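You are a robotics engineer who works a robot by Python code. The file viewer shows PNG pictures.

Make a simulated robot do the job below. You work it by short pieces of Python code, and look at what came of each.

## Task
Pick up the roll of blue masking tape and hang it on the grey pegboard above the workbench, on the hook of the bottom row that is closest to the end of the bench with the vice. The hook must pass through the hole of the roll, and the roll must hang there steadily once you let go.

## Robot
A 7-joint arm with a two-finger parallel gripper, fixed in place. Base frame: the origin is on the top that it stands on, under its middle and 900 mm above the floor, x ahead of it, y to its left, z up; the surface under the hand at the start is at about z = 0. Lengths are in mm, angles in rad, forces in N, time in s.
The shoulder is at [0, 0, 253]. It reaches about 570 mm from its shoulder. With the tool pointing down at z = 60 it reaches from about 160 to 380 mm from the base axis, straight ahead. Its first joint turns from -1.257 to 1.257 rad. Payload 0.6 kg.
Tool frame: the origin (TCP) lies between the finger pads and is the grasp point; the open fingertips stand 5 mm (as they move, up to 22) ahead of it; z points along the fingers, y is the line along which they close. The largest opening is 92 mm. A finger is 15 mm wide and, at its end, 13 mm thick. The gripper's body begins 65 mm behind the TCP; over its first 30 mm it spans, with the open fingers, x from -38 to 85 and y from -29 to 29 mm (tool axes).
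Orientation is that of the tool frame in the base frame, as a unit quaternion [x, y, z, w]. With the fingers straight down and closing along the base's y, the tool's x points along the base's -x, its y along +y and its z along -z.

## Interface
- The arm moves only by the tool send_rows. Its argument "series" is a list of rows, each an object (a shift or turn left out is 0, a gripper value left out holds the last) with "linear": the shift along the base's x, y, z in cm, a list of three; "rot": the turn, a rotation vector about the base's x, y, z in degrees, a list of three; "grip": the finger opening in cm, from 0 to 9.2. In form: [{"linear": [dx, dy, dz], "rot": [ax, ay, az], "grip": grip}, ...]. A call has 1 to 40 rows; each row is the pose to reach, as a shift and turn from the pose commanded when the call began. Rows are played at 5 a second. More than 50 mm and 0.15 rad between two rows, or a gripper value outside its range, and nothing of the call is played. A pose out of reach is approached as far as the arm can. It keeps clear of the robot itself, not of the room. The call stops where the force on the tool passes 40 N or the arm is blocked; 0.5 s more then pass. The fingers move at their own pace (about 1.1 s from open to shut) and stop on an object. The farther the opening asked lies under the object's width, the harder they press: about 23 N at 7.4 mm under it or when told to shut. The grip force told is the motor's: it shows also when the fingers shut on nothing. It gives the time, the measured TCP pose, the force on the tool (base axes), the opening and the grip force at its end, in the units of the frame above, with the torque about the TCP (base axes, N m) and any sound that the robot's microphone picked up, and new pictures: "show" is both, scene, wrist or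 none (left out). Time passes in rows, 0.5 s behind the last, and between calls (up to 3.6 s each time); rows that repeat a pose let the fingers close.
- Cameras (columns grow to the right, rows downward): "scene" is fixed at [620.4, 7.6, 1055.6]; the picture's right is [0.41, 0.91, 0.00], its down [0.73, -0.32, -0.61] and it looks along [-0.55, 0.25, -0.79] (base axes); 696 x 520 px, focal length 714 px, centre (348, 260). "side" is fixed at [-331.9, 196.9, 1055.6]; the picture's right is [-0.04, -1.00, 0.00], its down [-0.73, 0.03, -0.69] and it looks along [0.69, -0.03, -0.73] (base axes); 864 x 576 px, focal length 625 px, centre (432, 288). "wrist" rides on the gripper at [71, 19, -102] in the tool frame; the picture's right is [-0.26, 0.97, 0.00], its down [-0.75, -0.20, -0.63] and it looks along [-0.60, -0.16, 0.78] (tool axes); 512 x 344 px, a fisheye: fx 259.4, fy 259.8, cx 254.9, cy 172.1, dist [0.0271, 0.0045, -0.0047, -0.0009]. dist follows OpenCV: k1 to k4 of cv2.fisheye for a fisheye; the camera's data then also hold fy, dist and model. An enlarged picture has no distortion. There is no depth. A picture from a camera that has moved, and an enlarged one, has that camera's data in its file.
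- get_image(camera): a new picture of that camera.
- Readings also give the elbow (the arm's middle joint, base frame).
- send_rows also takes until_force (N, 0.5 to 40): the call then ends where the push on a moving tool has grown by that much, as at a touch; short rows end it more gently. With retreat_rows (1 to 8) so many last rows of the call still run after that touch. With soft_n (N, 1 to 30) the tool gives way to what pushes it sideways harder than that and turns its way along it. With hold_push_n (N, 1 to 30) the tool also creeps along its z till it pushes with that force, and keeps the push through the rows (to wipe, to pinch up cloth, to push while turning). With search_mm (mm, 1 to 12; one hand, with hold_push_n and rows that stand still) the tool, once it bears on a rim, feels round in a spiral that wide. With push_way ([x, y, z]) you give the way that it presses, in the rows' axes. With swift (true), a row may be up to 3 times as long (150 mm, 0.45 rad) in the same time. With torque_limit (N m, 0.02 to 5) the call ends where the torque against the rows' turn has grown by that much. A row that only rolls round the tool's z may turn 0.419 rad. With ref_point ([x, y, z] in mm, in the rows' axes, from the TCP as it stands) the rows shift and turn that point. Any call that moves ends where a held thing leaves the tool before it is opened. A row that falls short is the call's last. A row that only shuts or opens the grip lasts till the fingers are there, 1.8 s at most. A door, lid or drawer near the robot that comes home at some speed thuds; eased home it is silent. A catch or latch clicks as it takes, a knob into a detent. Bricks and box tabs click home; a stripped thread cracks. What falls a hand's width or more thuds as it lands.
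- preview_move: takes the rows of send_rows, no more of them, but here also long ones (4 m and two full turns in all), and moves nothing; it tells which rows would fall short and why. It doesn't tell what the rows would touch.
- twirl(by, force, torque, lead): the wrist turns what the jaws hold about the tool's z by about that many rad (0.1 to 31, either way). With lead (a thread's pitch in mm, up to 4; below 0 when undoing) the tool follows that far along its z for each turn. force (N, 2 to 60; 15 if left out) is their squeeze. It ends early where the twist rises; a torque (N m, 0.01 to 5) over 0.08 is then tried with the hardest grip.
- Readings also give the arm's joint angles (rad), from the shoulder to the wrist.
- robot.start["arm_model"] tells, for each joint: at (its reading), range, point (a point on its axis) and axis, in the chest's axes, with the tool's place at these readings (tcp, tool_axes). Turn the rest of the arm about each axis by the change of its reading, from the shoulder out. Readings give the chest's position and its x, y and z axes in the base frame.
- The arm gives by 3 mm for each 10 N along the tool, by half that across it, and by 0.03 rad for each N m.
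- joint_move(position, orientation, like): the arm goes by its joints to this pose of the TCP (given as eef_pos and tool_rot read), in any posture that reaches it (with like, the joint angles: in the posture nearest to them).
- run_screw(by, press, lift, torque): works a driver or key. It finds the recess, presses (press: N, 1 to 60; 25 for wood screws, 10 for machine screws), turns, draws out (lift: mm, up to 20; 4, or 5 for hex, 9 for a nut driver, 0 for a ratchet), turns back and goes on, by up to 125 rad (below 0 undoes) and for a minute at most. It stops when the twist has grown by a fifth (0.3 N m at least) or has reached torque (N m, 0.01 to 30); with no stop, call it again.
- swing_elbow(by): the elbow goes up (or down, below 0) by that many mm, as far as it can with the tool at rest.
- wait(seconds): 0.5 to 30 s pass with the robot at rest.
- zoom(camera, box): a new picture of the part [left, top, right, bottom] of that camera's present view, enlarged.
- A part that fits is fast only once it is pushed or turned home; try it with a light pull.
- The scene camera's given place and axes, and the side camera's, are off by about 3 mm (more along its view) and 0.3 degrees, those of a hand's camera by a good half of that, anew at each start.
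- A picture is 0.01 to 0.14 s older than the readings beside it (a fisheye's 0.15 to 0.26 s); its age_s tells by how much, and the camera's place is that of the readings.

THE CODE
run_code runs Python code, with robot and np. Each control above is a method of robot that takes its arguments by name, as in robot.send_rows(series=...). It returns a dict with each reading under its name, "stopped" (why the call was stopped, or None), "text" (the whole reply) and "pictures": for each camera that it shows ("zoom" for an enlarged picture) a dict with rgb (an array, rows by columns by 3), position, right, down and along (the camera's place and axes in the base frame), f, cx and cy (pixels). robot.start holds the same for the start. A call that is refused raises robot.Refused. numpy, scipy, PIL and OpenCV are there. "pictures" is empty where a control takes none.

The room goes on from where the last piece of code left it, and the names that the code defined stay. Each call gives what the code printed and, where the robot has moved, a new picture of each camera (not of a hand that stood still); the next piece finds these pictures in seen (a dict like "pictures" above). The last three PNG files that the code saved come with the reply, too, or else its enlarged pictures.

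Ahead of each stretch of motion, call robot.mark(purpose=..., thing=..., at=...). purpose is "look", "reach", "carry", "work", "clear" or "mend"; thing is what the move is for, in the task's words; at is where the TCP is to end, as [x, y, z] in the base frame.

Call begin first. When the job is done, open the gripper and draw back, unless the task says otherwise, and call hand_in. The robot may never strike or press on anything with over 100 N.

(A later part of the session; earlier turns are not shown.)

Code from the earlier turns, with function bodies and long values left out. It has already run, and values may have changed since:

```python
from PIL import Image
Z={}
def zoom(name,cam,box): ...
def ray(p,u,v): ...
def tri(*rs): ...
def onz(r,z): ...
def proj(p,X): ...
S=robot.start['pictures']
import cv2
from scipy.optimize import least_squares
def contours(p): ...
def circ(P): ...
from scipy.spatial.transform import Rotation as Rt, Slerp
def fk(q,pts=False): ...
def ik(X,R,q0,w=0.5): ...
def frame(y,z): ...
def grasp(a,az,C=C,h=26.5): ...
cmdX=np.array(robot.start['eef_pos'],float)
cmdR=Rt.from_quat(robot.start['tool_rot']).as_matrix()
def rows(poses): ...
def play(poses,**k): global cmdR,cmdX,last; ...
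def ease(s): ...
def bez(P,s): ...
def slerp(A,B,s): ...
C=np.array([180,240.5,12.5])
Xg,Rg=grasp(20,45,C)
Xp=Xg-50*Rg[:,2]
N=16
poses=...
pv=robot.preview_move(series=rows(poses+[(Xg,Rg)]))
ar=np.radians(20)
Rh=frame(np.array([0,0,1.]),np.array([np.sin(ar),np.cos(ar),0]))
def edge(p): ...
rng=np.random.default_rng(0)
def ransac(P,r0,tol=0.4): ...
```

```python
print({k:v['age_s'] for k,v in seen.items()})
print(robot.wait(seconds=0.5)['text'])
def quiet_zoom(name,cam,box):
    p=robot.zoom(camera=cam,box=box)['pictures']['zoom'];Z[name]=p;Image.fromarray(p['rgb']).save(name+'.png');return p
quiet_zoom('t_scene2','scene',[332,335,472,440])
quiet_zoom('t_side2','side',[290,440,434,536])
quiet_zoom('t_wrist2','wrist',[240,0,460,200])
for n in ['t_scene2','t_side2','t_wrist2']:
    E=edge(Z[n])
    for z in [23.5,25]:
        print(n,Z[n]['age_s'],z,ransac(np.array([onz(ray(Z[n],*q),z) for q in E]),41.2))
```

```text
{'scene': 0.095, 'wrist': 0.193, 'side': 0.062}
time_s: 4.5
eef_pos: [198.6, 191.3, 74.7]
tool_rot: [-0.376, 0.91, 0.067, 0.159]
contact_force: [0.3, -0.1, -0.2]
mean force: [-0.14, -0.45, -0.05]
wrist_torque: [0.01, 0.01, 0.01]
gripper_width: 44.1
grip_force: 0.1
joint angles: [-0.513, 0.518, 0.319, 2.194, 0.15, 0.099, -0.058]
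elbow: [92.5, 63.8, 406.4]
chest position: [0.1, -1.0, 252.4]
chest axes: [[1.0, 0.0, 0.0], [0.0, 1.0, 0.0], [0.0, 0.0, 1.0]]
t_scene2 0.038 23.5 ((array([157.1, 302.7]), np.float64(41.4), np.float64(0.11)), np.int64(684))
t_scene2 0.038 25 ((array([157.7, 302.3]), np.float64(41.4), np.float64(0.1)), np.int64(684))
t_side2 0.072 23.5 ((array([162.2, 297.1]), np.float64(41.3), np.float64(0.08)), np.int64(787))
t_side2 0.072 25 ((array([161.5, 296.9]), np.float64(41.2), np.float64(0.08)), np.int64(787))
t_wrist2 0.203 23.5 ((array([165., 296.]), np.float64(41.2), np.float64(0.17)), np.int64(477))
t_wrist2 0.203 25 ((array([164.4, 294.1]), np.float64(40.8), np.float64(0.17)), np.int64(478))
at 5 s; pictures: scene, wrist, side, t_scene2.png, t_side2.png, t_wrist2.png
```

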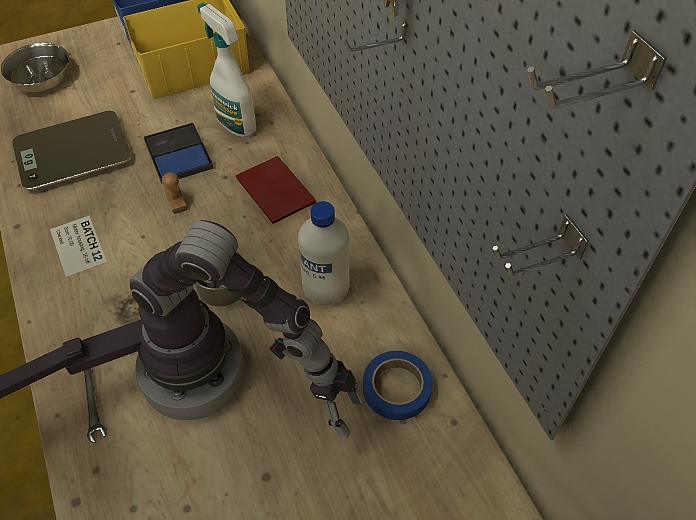

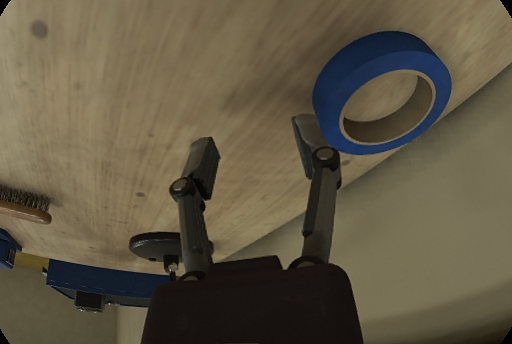

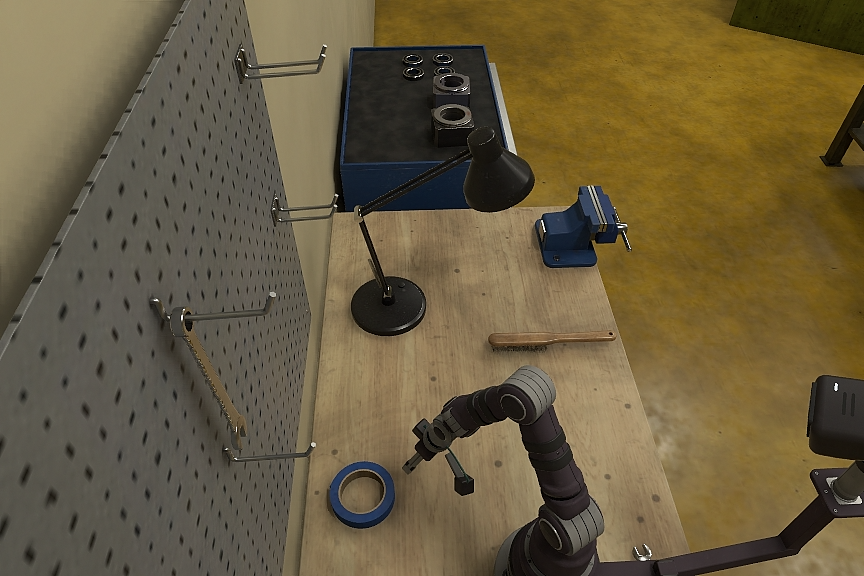

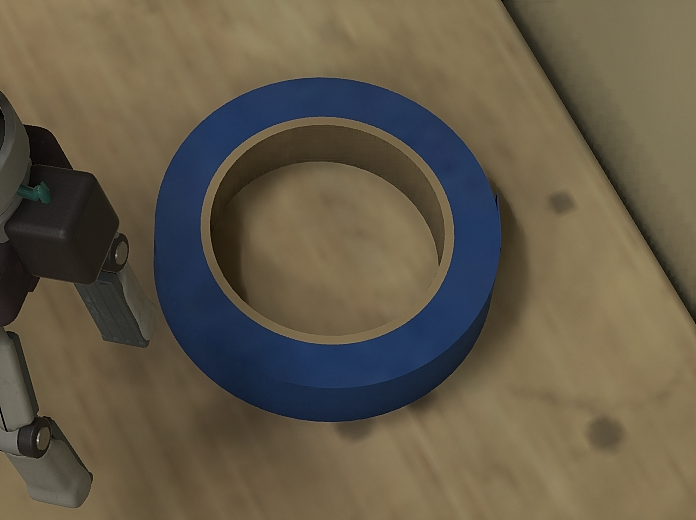

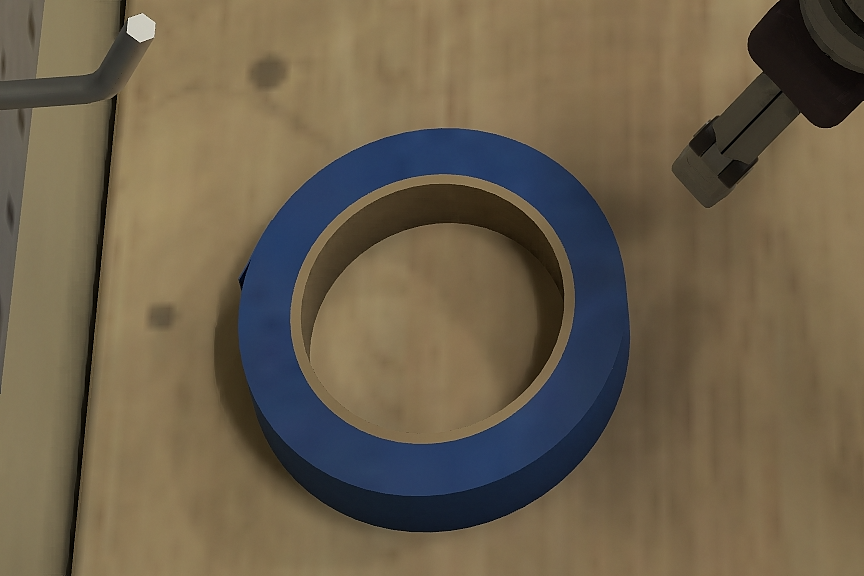

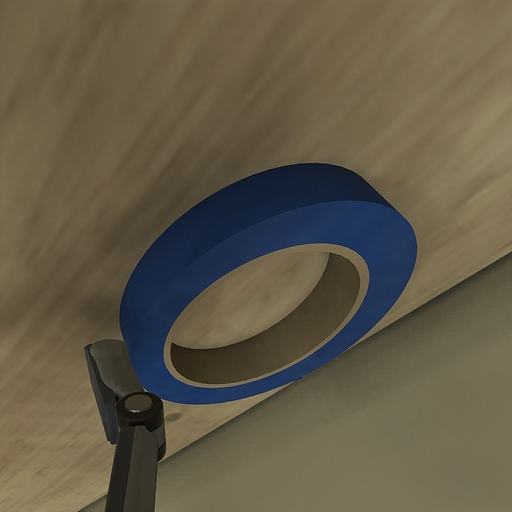

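```python
from PIL import ImageDraw
Xm=np.array(last['eef_pos']);Rm=Rt.from_quat(last['tool_rot']).as_matrix()
quiet_zoom('f_scene','scene',[285,365,401,452]);quiet_zoom('f_side','side',[350,410,494,506]);quiet_zoom('f_wrist','wrist',[160,90,350,220])
for n in ['f_scene','f_side','f_wrist']:
    im=Image.fromarray(np.clip(Z[n]['rgb']*1.6,0,255).astype(np.uint8));d=ImageDraw.Draw(im)
    for s in (-1,1):
        P=np.array([[-7.5,s*22,0],[-7.5,s*22,20],[7.5,s*22,20],[7.5,s*22,0],[-7.5,s*22,0]])@Rm.T+Xm
        d.line([tuple(x) for x in proj(Z[n],P)],fill=(255,0,0))
    im.save(n+'.png')
```

```text
at 5 s; pictures: f_scene.png, f_side.png, f_wrist.png
```

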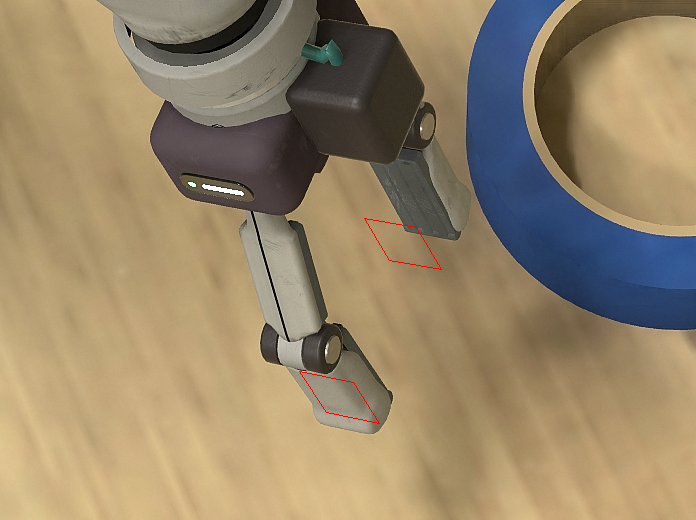

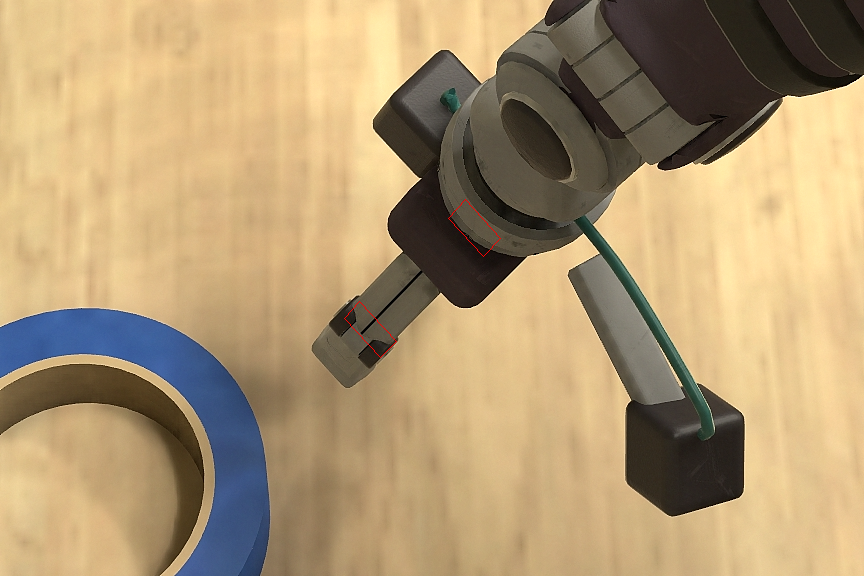

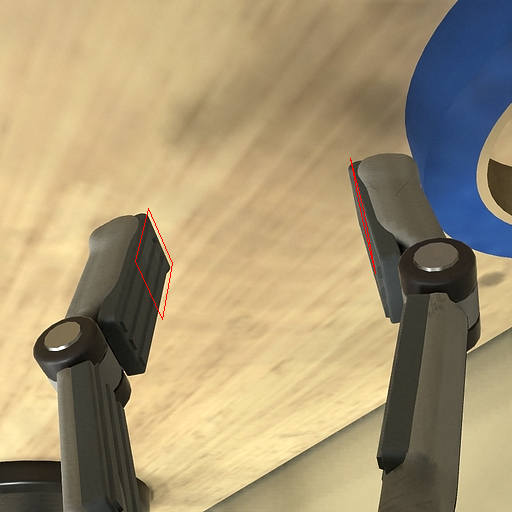

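```python
C=np.array([164,295.5,12.5])
Xg,Rg=grasp(20,50,C,h=27)
N=9
poses=[(bez([cmdX,Xg-55*Rg[:,2],Xg-55*Rg[:,2],Xg],ease(k/N)),slerp(cmdR,Rg,ease(min(1,k/5))),44) for k in range(1,N+1)]
print(Xg,robot.preview_move(series=rows(poses))['text'])
robot.mark(purpose='reach',thing='roll of blue masking tape',at=Xg.tolist())
play(poses)
quiet_zoom('t_scene2','scene',[322,335,462,440]);quiet_zoom('t_side2','side',[300,430,459,536]);quiet_zoom('t_wrist2','wrist',[160,20,460,260]);
```

```text
[197.38 262.94  27.  ] every row is in reach
time_s: 6.8
eef_pos: [197.6, 259.9, 27.5]
tool_rot: [-0.415, 0.894, 0.071, 0.155]
contact_force: [0.2, 0.7, -0.1]
wrist_torque: [-0.06, -0.02, 0.01]
gripper_width: 44.1
grip_force: 0.1
joint angles: [-0.723, 0.888, 0.328, 1.806, 0.264, 0.115, -0.058]
elbow: [117.2, 111.6, 355.7]
joints allow a turn about the tool's z of: [3.665, -3.142]
chest position: [0.1, -1.0, 252.4]
chest axes: [[1.0, 0.0, 0.0], [0.0, 1.0, 0.0], [0.0, 0.0, 1.0]]
at 7 s; pictures: scene, wrist, side, t_scene2.png, t_side2.png, t_wrist2.png
```

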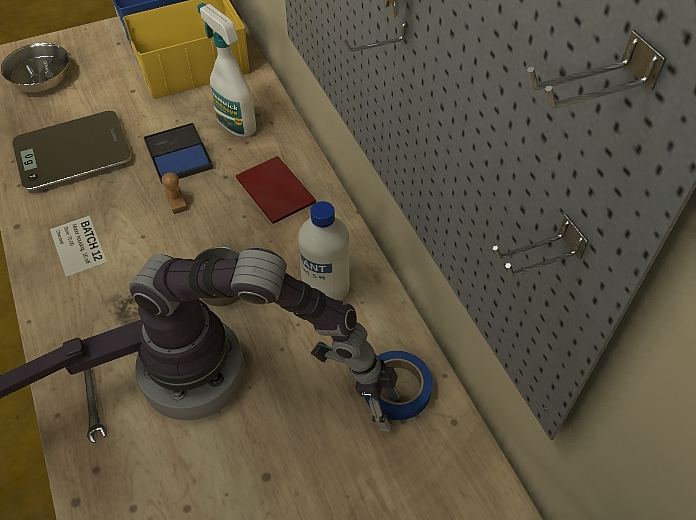

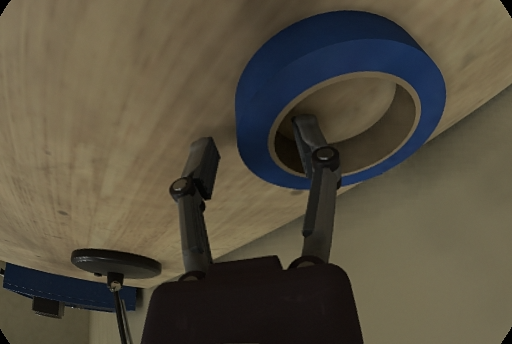

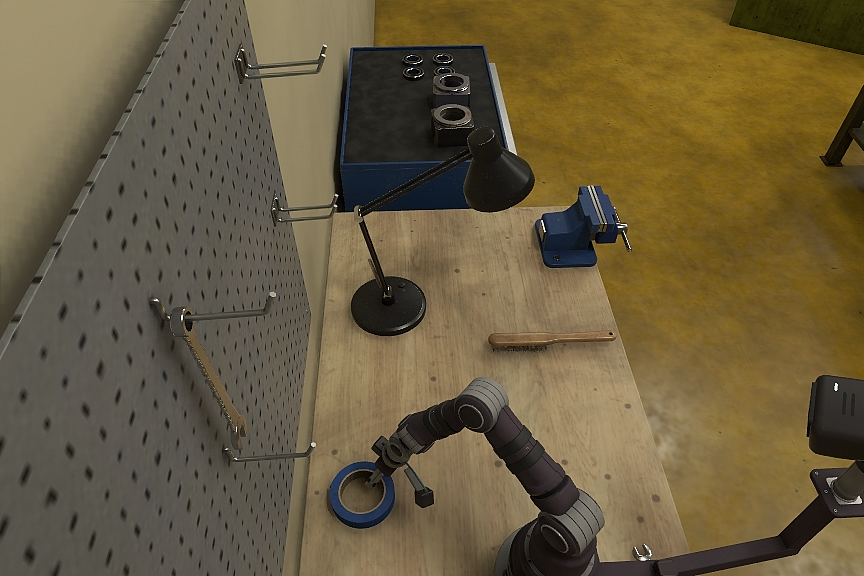

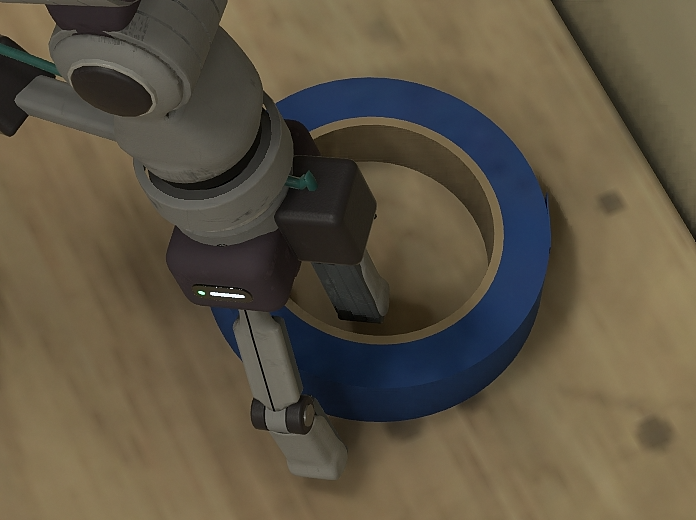

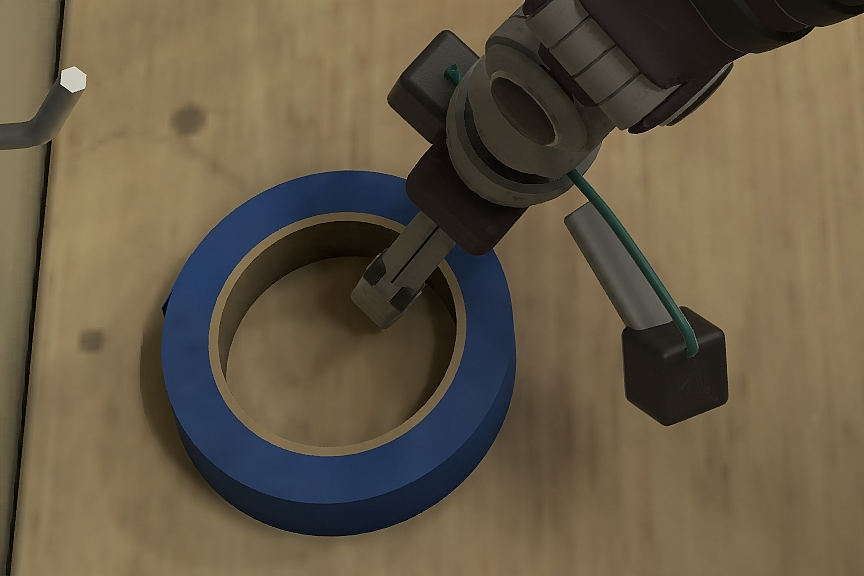

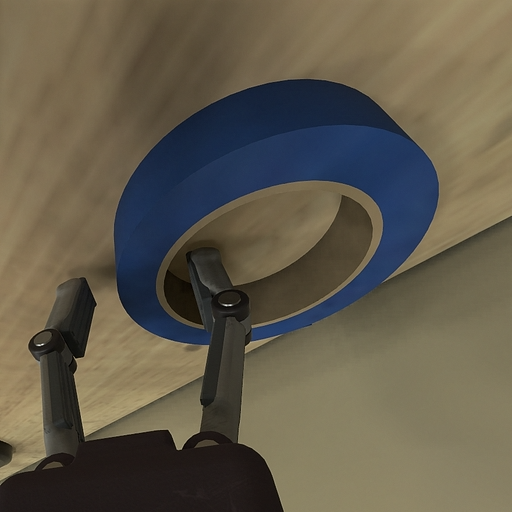

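```python
E=edge(Z['t_wrist2'])
for z in [23.5,25]:print(z,ransac(np.array([onz(ray(Z['t_wrist2'],*q),z) for q in E]),41.2))
X=cmdX+[0,2.5,-1.5]
robot.mark(purpose='reach',thing='roll of blue masking tape',at=[197.5,262.5,26])
play([(X,Rg,30),(X,Rg,0)])
quiet_zoom('t_scene2','scene',[322,335,462,440]);quiet_zoom('t_side2','side',[300,430,459,536]);quiet_zoom('t_wrist2','wrist',[160,20,460,260]);
E=edge(Z['t_wrist2'])
for z in [23.5,25]:print(z,ransac(np.array([onz(ray(Z['t_wrist2'],*q),z) for q in E]),41.2))
```

```text
23.5 ((array([163.4, 294. ]), np.float64(40.1), np.float64(0.13)), np.int64(480))
25 ((array([162.5, 292.1]), np.float64(39.3), np.float64(0.13)), np.int64(481))
time_s: 7.8
eef_pos: [196.9, 265.3, 25.4]
tool_rot: [-0.416, 0.893, 0.07, 0.156]
contact_force: [0.7, 0.2, 0.7]
wrist_torque: [-0.05, -0.06, -0.01]
gripper_width: 18.8
grip_force: 22.8
joint angles: [-0.735, 0.901, 0.328, 1.787, 0.271, 0.119, -0.054]
elbow: [114.8, 113.0, 355.7]
joints allow a turn about the tool's z of: [3.491, -3.142]
chest position: [0.1, -1.0, 252.4]
chest axes: [[1.0, 0.0, 0.0], [0.0, 1.0, 0.0], [0.0, 0.0, 1.0]]
23.5 ((array([166.2, 297.8]), np.float64(41.3), np.float64(0.16)), np.int64(468))
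25 ((array([165.2, 295.8]), np.float64(40.4), np.float64(0.16)), np.int64(470))
at 8 s; pictures: scene, wrist, side, t_scene2.png, t_side2.png, t_wrist2.png
```

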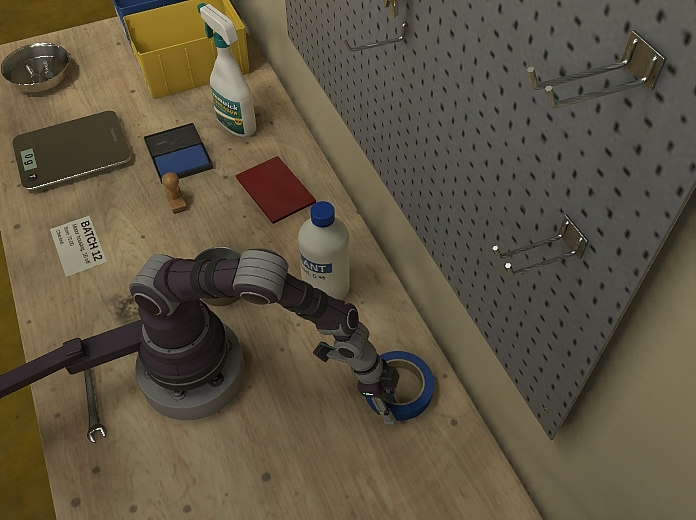

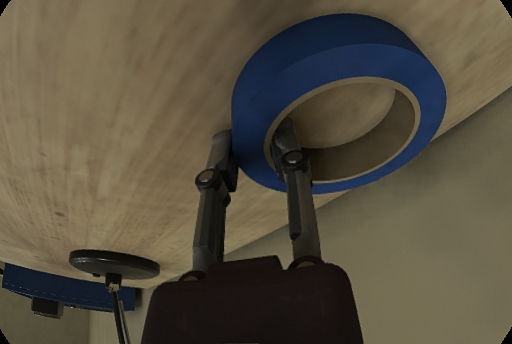

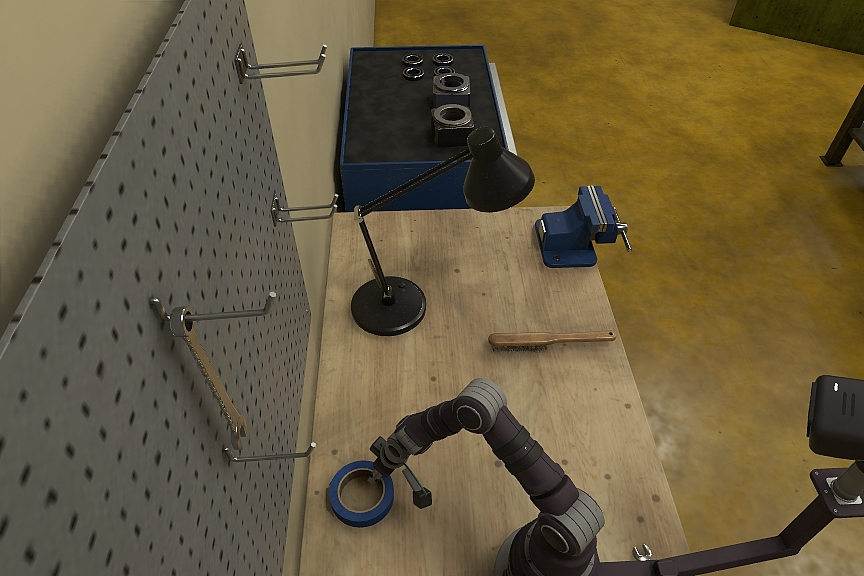

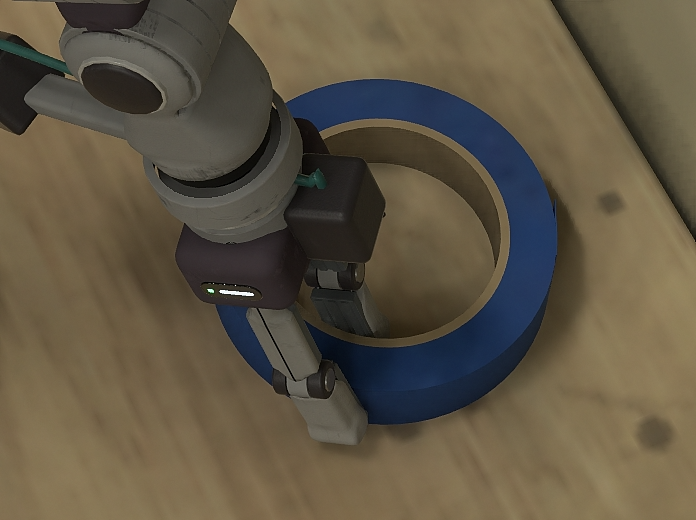

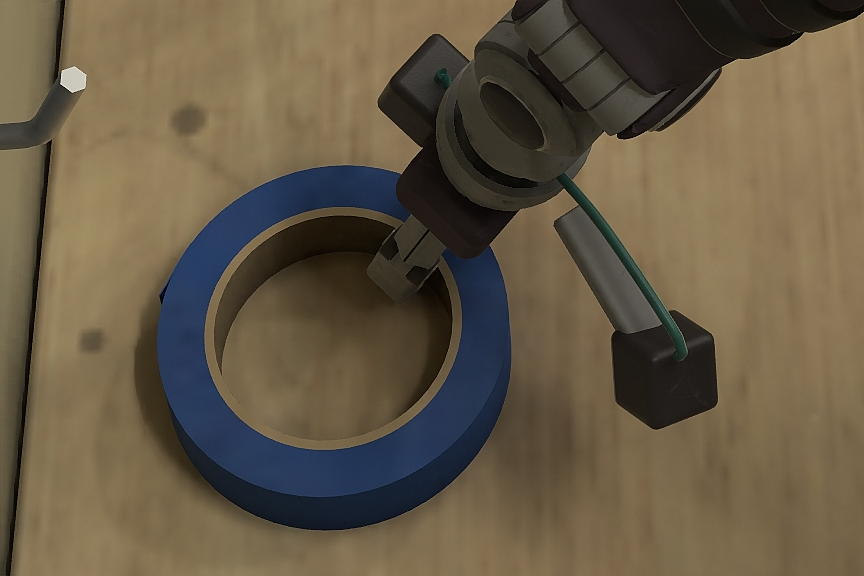

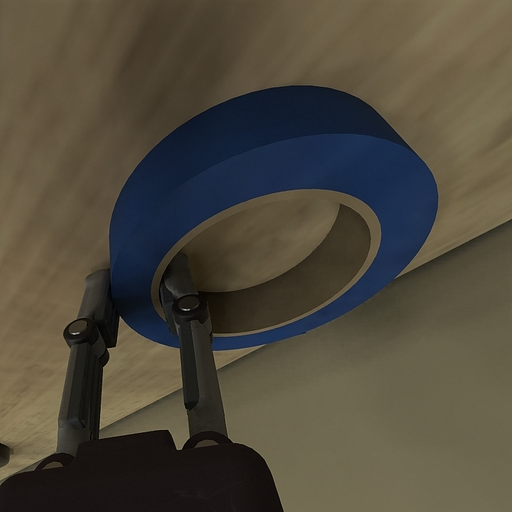

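```python
Xm=np.array(last['eef_pos']);Rm=Rt.from_quat(last['tool_rot']).as_matrix()
ct=Rm.T@(np.array([165.6,297.2,11.5])-Xm);nt=Rm.T@np.array([0,0,-1.]);print(ct,nt)
Z['grip_ref']=Z['t_wrist2']
def fray(p,u,v):
    K=np.array([[p['f'],0,p['cx']],[0,p['fy'],p['cy']],[0,0,1]])
    x,y=cv2.fisheye.undistortPoints(np.array([[[u,v]]],float),K,np.array(p['dist'],float))[0,0]
    d=p['along']+x*p['right']+y*p['down'];return np.array(p['position']),d/np.linalg.norm(d)
print('lamp elbow',tri(fray(S['wrist'],444,290),ray(S['side'],360,212)))
o,d1=fray(S['wrist'],444,290);_,d2=fray(S['wrist'],401,343);n=np.cross(d1,d2);o2,d=ray(S['side'],478,150);print('lamp head',o2+d*((o-o2)@n)/(d@n))
Xpre=np.array([318,257,521.])-Rh@ct
N=26
poses=[]
for k in range(1,N+1):
    s=ease(k/N)
    poses.append((bez([cmdX,cmdX+[0,-10,190],Xpre+[-20,-50,-40],Xpre],s),slerp(cmdR,Rh,ease(np.clip((k-3)/(N-3),0,1)))))
q=np.array(last['joint angles']);th=np.linspace(0,2*np.pi,60)
def ring(c,n,r):
    u=np.cross(n,[1,0.01,0.02]);u/=np.linalg.norm(u);v=np.cross(n,u);return c+r*(np.outer(np.cos(th),u)+np.outer(np.sin(th),v))
pr=(cmdX,cmdR)
for X,R in poses:
    q,e=ik(X,R,q);P=np.r_[ring(X+R@(ct+12.5*nt),R@nt,56),ring(X+R@(ct-12.5*nt),R@nt,56)]
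    print(X.round(),q,round(e,1),P.max(0).round(),P[:,2].min().round(),np.linalg.norm(X-pr[0]).round(),round(Rt.from_matrix(R@pr[1].T).magnitude(),3));pr=(X,R)
print(robot.preview_move(series=rows(poses+[(Xpre+[0,40,0],Rh),(Xpre+[0,85,0],Rh),(Xpre+[0,85,-35],Rh)]))['text'])
```

```text
[ 0.61 44.55 14.32] [0.34 0.   0.94]
lamp elbow (array([618.8, 298.5, 267.2]), [3.2, 3.2])
lamp head [609.17  73.61 413.11]
[197. 265.  28.] [-0.73  0.9   0.33  1.78  0.27  0.13 -0.06] 0.0 [222. 353.  27.] 1.0 2.0 0.0
[197. 265.  35.] [-0.73  0.87  0.34  1.79  0.27  0.15 -0.05] 0.0 [222. 353.  34.] 9.0 7.0 0.0
[198. 264.  47.] [-0.72  0.82  0.34  1.81  0.27  0.18 -0.05] 0.0 [222. 352.  46.] 20.0 12.0 0.0
[199. 263.  62.] [-0.7   0.75  0.35  1.83  0.26  0.22 -0.05] 0.0 [223. 351.  62.] 35.0 16.0 0.01
[200. 261.  81.] [-0.66  0.67  0.37  1.85  0.22  0.27 -0.04] 0.0 [225. 350.  84.] 54.0 19.0 0.028
[202. 259. 104.] [-0.61  0.58  0.38  1.87  0.17  0.33 -0.02] 0.0 [228. 349. 110.] 76.0 23.0 0.044
[206. 256. 129.] [-0.53  0.48  0.4   1.88  0.09  0.4   0.  ] 0.0 [232. 348. 141.] 101.0 26.0 0.059
[210. 253. 156.] [-0.45  0.39  0.41  1.87 -0.02  0.47  0.04] 0.0 [238. 346. 175.] 128.0 28.0 0.072
[216. 249. 186.] [-0.35  0.32  0.41  1.84 -0.15  0.56  0.11] 0.0 [244. 343. 212.] 157.0 30.0 0.083
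[223. 244. 216.] [-0.24  0.26  0.42  1.78 -0.31  0.63  0.2 ] 0.0 [253. 340. 250.] 187.0 31.0 0.093
[230. 240. 247.] [-0.12  0.24  0.43  1.7  -0.49  0.7   0.33] 0.0 [262. 335. 289.] 218.0 32.0 0.1
[239. 236. 278.] [-0.01  0.25  0.46  1.58 -0.66  0.76  0.49] 0.0 [273. 330. 329.] 249.0 32.0 0.106
[248. 232. 307.] [ 0.11  0.29  0.51  1.44 -0.81  0.8   0.66] 0.0 [284. 324. 367.] 279.0 31.0 0.111
[257. 229. 335.] [ 0.2   0.36  0.6   1.29 -0.91  0.83  0.83] 0.0 [296. 317. 403.] 308.0 30.0 0.113
[266. 226. 362.] [ 0.27  0.43  0.7   1.15 -0.96  0.87  0.97] 0.0 [308. 310. 437.] 335.0 28.0 0.114
[275. 225. 385.] [ 0.31  0.5   0.8   1.02 -0.96  0.9   1.08] 0.0 [319. 303. 467.] 361.0 25.0 0.113
[283. 224. 406.] [ 0.32  0.56  0.87  0.93 -0.93  0.91  1.15] 0.0 [330. 296. 493.] 383.0 22.0 0.111
[290. 225. 424.] [ 0.32  0.59  0.92  0.87 -0.89  0.89  1.21] 0.0 [340. 290. 516.] 403.0 19.0 0.106
[297. 226. 439.] [ 0.32  0.6   0.94  0.84 -0.85  0.84  1.25] 0.0 [349. 284. 534.] 420.0 16.0 0.1
[302. 229. 451.] [ 0.32  0.6   0.95  0.85 -0.82  0.77  1.29] 0.0 [356. 280. 548.] 433.0 13.0 0.093
[306. 232. 460.] [ 0.33  0.58  0.95  0.89 -0.79  0.69  1.32] 0.0 [362. 276. 559.] 444.0 10.0 0.083
[309. 235. 467.] [ 0.34  0.57  0.95  0.93 -0.76  0.6   1.34] 0.0 [366. 273. 566.] 452.0 8.0 0.072
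[311. 238. 471.] [ 0.34  0.55  0.95  0.98 -0.73  0.53  1.36] 0.0 [370. 271. 572.] 458.0 6.0 0.059
[313. 241. 474.] [ 0.35  0.53  0.95  1.01 -0.71  0.47  1.37] 0.0 [372. 270. 575.] 462.0 4.0 0.044
[313. 243. 476.] [ 0.35  0.52  0.95  1.04 -0.7   0.43  1.38] 0.0 [373. 269. 576.] 464.0 3.0 0.028
[314. 243. 476.] [ 0.35  0.52  0.95  1.05 -0.69  0.42  1.38] 0.0 [374. 270. 577.] 465.0 1.0 0.01
every row is in reach
at 8 s; pictures: scene, wrist, side
```

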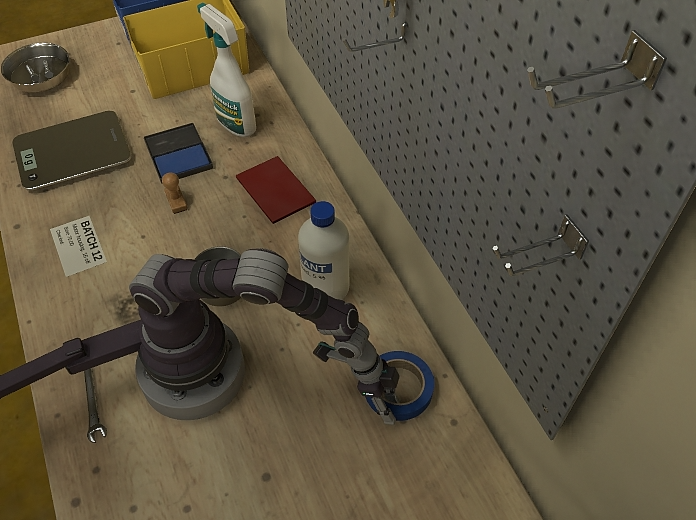

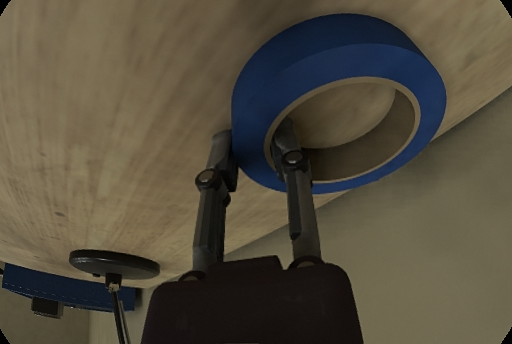

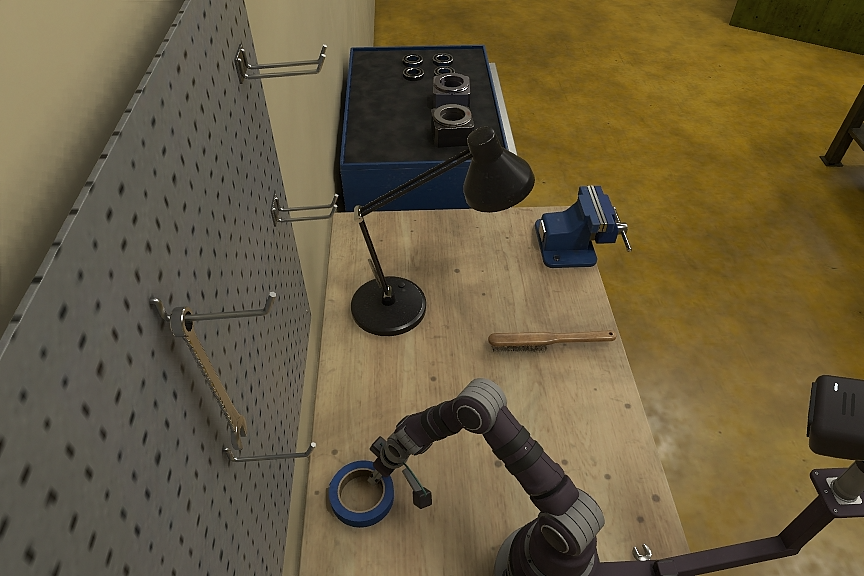

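```python
N=25
poses=[(bez([cmdX,cmdX+[0,-15,190],Xpre+[-20,-75,-35],Xpre],ease(k/N)),slerp(cmdR,Rh,ease(np.clip((k-2)/(N-3),0,1)))) for k in range(1,N+1)]
H=np.array([a+(b-a)*s for x in (305,327) for a,b in [(np.array([x,293,539.]),np.array([x,302,521.])),(np.array([x,302,521.]),np.array([x,370,517.]))] for s in np.linspace(0,1,15)])
dm=min(np.linalg.norm(ring(X+R@(ct+12.5*nt),R@nt,r)[:,None]-H,axis=2).min() for X,R in poses for r in (38,47,56));print('clearance',dm)
pv=robot.preview_move(series=rows(poses+[(Xpre+[0,40,0],Rh),(Xpre+[0,85,0],Rh)]))['text'];print(pv)
assert dm>20 and pv.startswith('every')
robot.mark(purpose='carry',thing='roll of blue masking tape',at=Xpre.tolist())
play(poses)
quiet_zoom('c_scene','scene',[420,180,600,315]);quiet_zoom('c_side','side',[250,150,430,270]);quiet_zoom('c_wrist','wrist',[160,20,460,260]);
```

```text
clearance 27.67291592242759
every row is in reach
time_s: 13.2
eef_pos: [313.5, 241.2, 476.7]
tool_rot: [0.122, 0.696, 0.697, 0.12]
contact_force: [-0.2, 0.4, -0.7]
wrist_torque: [0.02, 0.0, 0.02]
gripper_width: 18.8
grip_force: 23.0
joint angles: [0.255, 0.489, 0.726, 0.995, -0.836, 0.365, 1.503]
elbow: [107.0, -13.3, 411.9]
joints allow a turn about the tool's z of: [3.142, -5.061]
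chest position: [0.1, -1.0, 252.4]
chest axes: [[1.0, 0.0, 0.0], [0.0, 1.0, 0.0], [0.0, 0.0, 1.0]]
at 13 s; pictures: scene, wrist, side, c_scene.png, c_side.png, c_wrist.png
```

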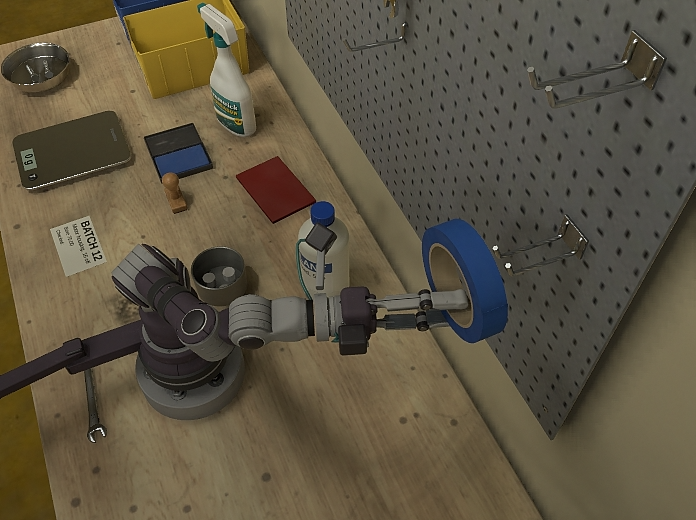

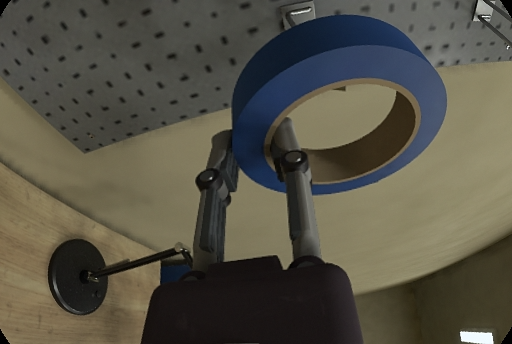

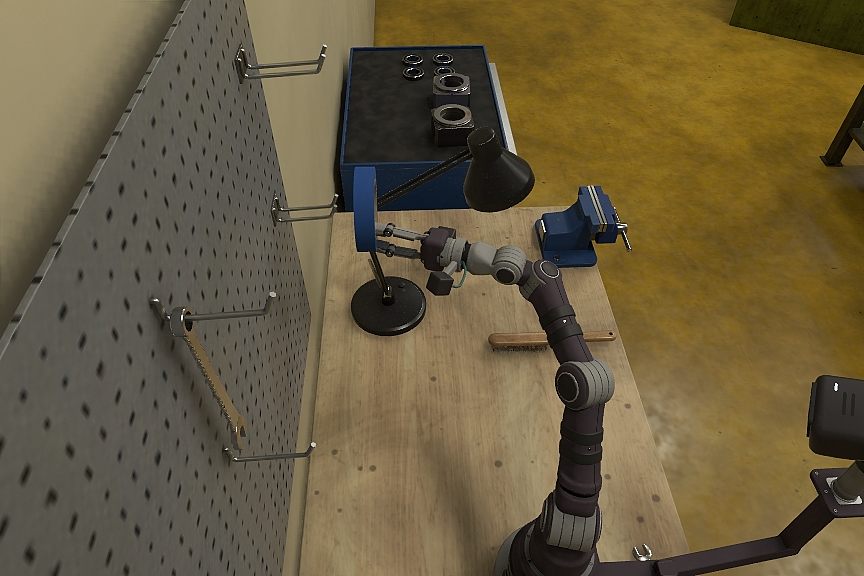

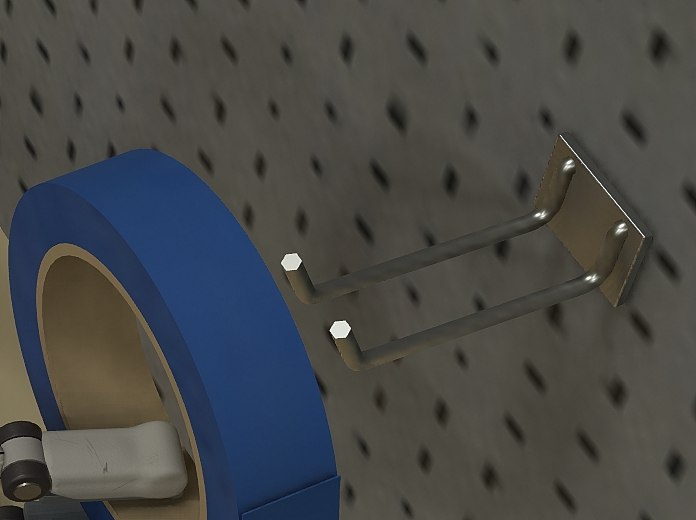

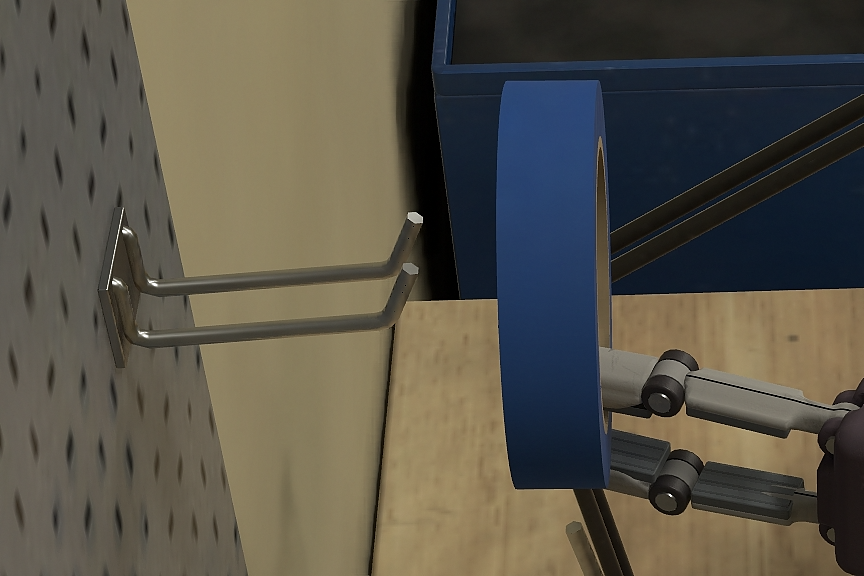

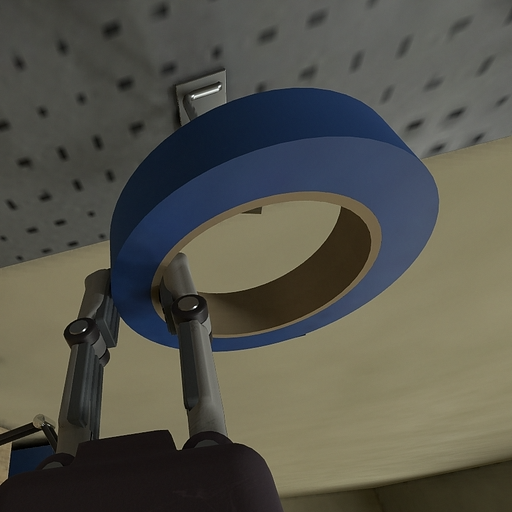

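```python
quiet_zoom('c_scene','scene',[405,205,600,351])
from scipy.spatial import ConvexHull
def sdist(poly,pts):
    poly=poly.astype(np.float32)
    return np.array([cv2.pointPolygonTest(poly,(float(x),float(y)),True) for x,y in pts])
th=np.linspace(0,2*np.pi,180)
def outline(p,c,n):
    P=proj(p,np.r_[ring(c+12.5*n,n,55.7),ring(c-12.5*n,n,55.7)]);return P[ConvexHull(P).vertices],proj(p,ring(c-12.5*n,n,41.0))
Es=edge(Z['c_scene'])[::4]
Ed=np.array([(510,80.5),(550,80.5),(590,80.5),(497,220),(498,300),(504,420),(520,488.5),(560,488.5),(600,488),(499,130),(611,340)])
def res(x):
    c=x[:3];n=np.array([x[3],1,x[4]]);n/=np.linalg.norm(n)
    a,b=outline(Z['c_scene'],c+[0,x[5],0],n);r=np.minimum(abs(sdist(a,Es)),abs(sdist(b,Es)))
    a,b=outline(Z['c_side'],c-[0,x[5],0],n);return np.r_[r,np.tile(sdist(a,Ed),10)]
s=least_squares(res,[316,258,524,0.01,0.01,1.5],loss='cauchy',f_scale=2,diff_step=[1e-4,1e-4,1e-4,0.05,0.05,0.02],x_scale=[1,1,1,.02,.02,1])
print(s.x,np.median(abs(s.fun)))
Xm=np.array(last['eef_pos']);Rm=Rt.from_quat(last['tool_rot']).as_matrix();print('kin',Xm+Rm@ct,Rm@nt)
c=s.x[:3];n=np.array([s.x[3],1,s.x[4]])
for nm,sg in [('c_scene',1),('c_side',-1)]:
    im=Image.fromarray(Z[nm]['rgb']);d=ImageDraw.Draw(im)
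    for P in outline(Z[nm],c+[0,sg*s.x[5],0],n): d.polygon([tuple(x) for x in P],outline=(255,0,0))
    im.save(nm+'.png')
print('plate corner by wrist',proj(Z['c_wrist'],np.array([298.3,375.7,542.8])+(Xm+Rm@ct-c)))
```

```text
[314.95 257.21 525.09   0.     0.02   1.59] 0.43790781084798647
kin [317.87 254.8  521.27] [0.   1.   0.01]
plate corner by wrist [[224.06  69.6 ]]
at 13 s; pictures: c_scene.png, c_side.png
```

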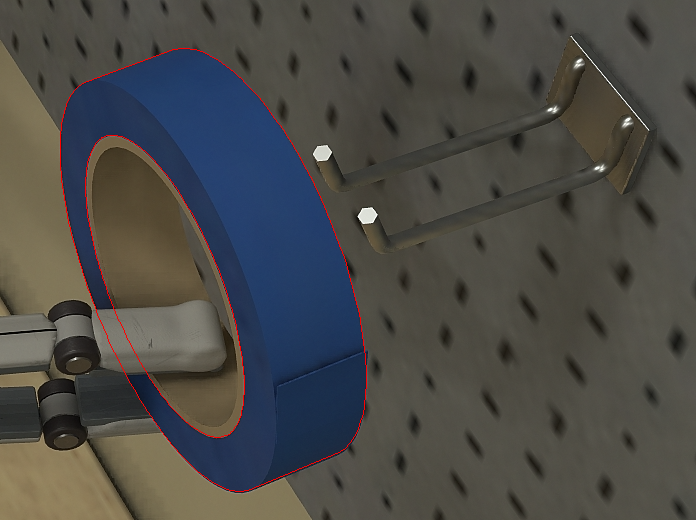

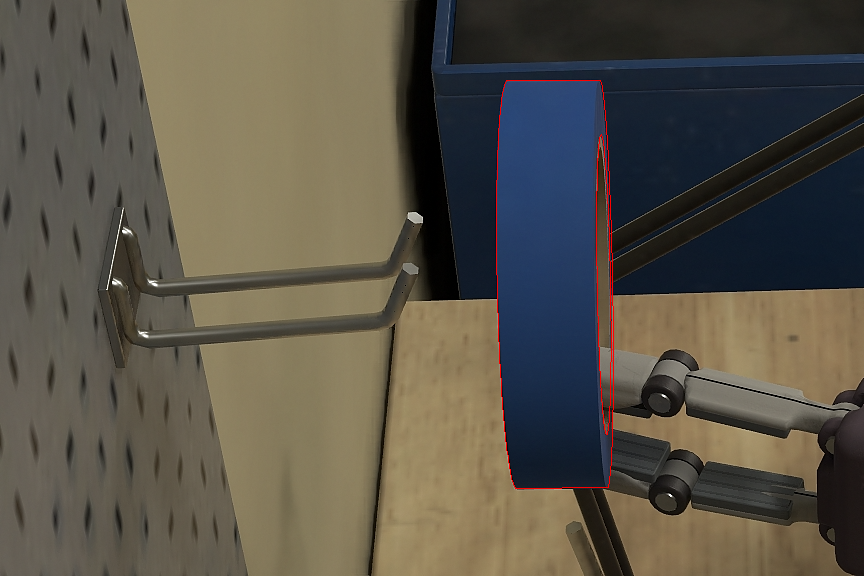

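```python
off=c-Xm
N=10
X1=cmdX+[0.5,85,-31]
poses=[(bez([cmdX,cmdX+[0.5,55,0],cmdX+[0.5,85,0],X1],ease(k/N)),Rh) for k in range(1,N+1)]
pv=robot.preview_move(series=rows(poses))['text'];print(pv);assert pv.startswith('every')
robot.mark(purpose='carry',thing='roll of blue masking tape',at=(X1+[0,0,-5]).tolist())
play(poses)
print('centre',np.array(last['eef_pos'])+off)
quiet_zoom('c_scene','scene',[455,190,650,336]);quiet_zoom('c_side','side',[230,170,410,290]);quiet_zoom('c_wrist','wrist',[160,20,460,260]);
```

```text
every row is in reach
time_s: 15.6
eef_pos: [314.4, 326.5, 447.2]
tool_rot: [0.122, 0.697, 0.696, 0.12]
contact_force: [-0.8, -0.8, -1.0]
wrist_torque: [-0.03, -0.02, 0.02]
gripper_width: 18.8
grip_force: 23.2
joint angles: [-0.143, 0.599, 0.646, 0.969, -0.511, 0.262, 1.321]
elbow: [119.4, 32.1, 399.6]
joints allow a turn about the tool's z of: [3.316, -6.283]
chest position: [0.1, -1.0, 252.4]
chest axes: [[1.0, 0.0, 0.0], [0.0, 1.0, 0.0], [0.0, 0.0, 1.0]]
centre [315.85 342.51 495.59]
at 16 s; pictures: scene, wrist, side, c_scene.png, c_side.png, c_wrist.png
```

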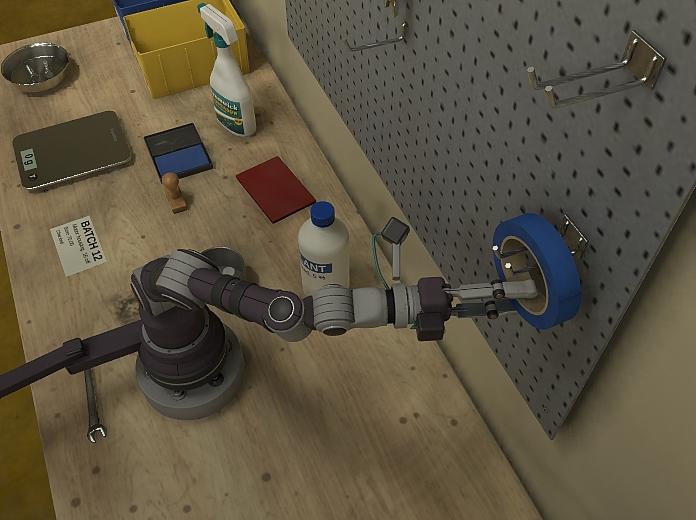

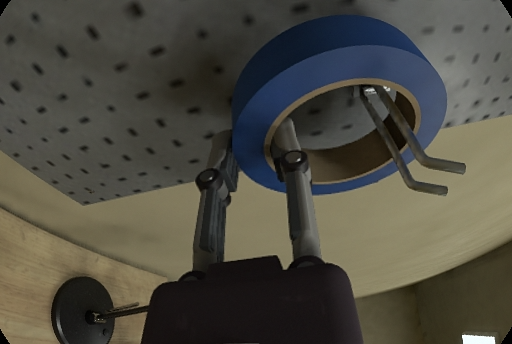

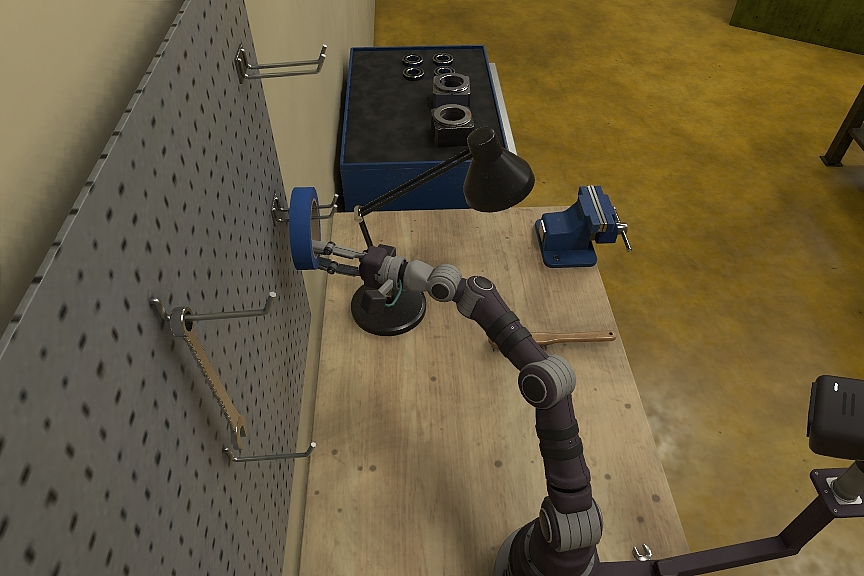

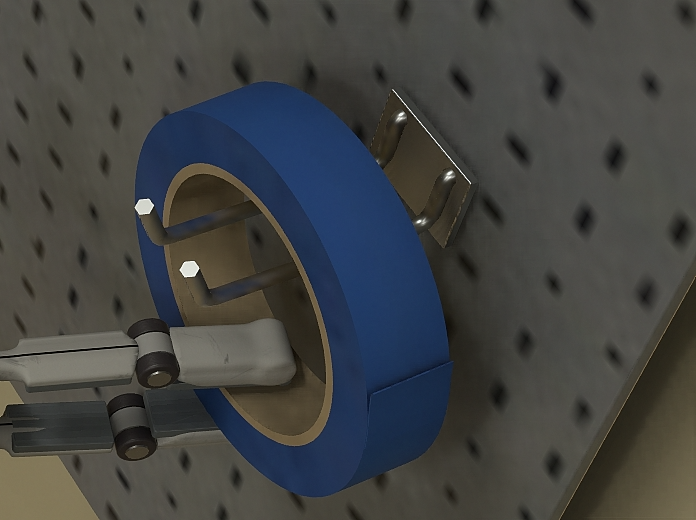

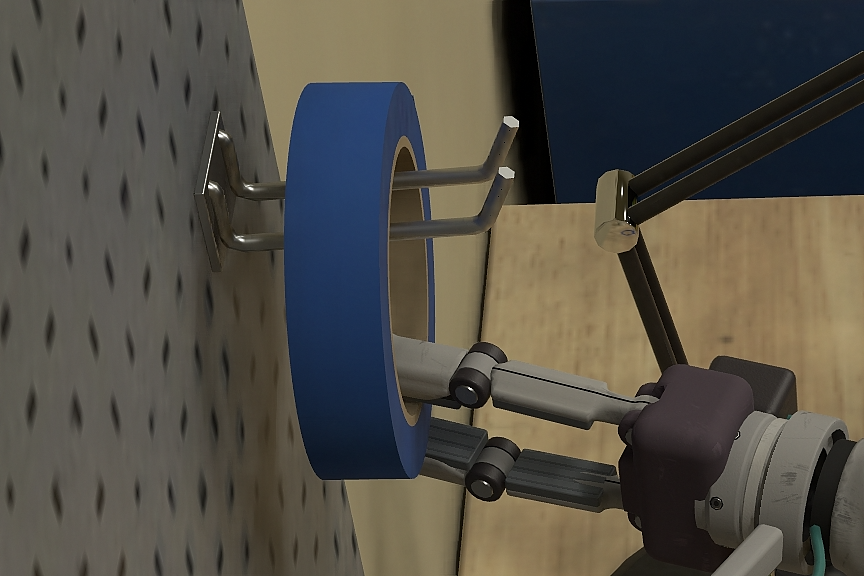

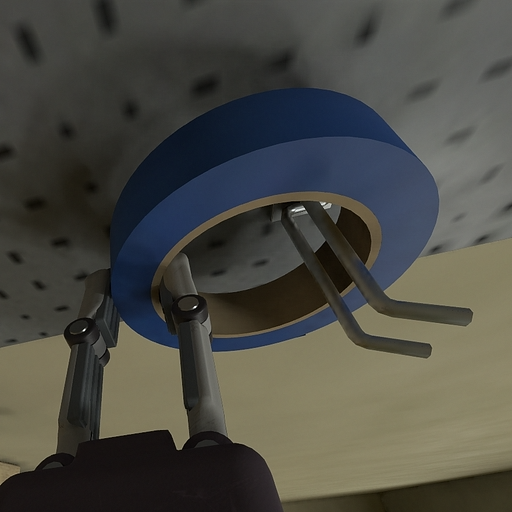

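```python
robot.mark(purpose='carry',thing='roll of blue masking tape',at=[314.4,326.5,440])
play([(cmdX+[0,0,-d],Rh) for d in (2,3.5,4.6,5.5,6.3,7.0)],until_force=2.5)
print('centre',np.array(last['eef_pos'])+off)
quiet_zoom('c_scene','scene',[455,190,650,336]);quiet_zoom('c_side','side',[230,170,410,290]);quiet_zoom('c_wrist','wrist',[160,20,460,260]);
```

```text
time_s: 17.3
eef_pos: [314.1, 326.8, 441.3]
tool_rot: [0.122, 0.696, 0.697, 0.12]
contact_force: [-0.4, 0.6, -0.5]
wrist_torque: [-0.05, 0.02, -0.05]
gripper_width: 18.8
grip_force: 22.7
joint angles: [-0.134, 0.592, 0.642, 1.009, -0.517, 0.232, 1.311]
elbow: [118.4, 29.4, 401.0]
joints allow a turn about the tool's z of: [3.316, -6.283]
chest position: [0.1, -1.0, 252.4]
chest axes: [[1.0, 0.0, 0.0], [0.0, 1.0, 0.0], [0.0, 0.0, 1.0]]
stopped in row 6: the force on the tool changed by as much as was asked; the commanded pose now lies on the row's line, as far along as the tool got
centre [315.55 342.81 489.69]
at 17 s; pictures: scene, wrist, side, c_scene.png, c_side.png, c_wrist.png
```

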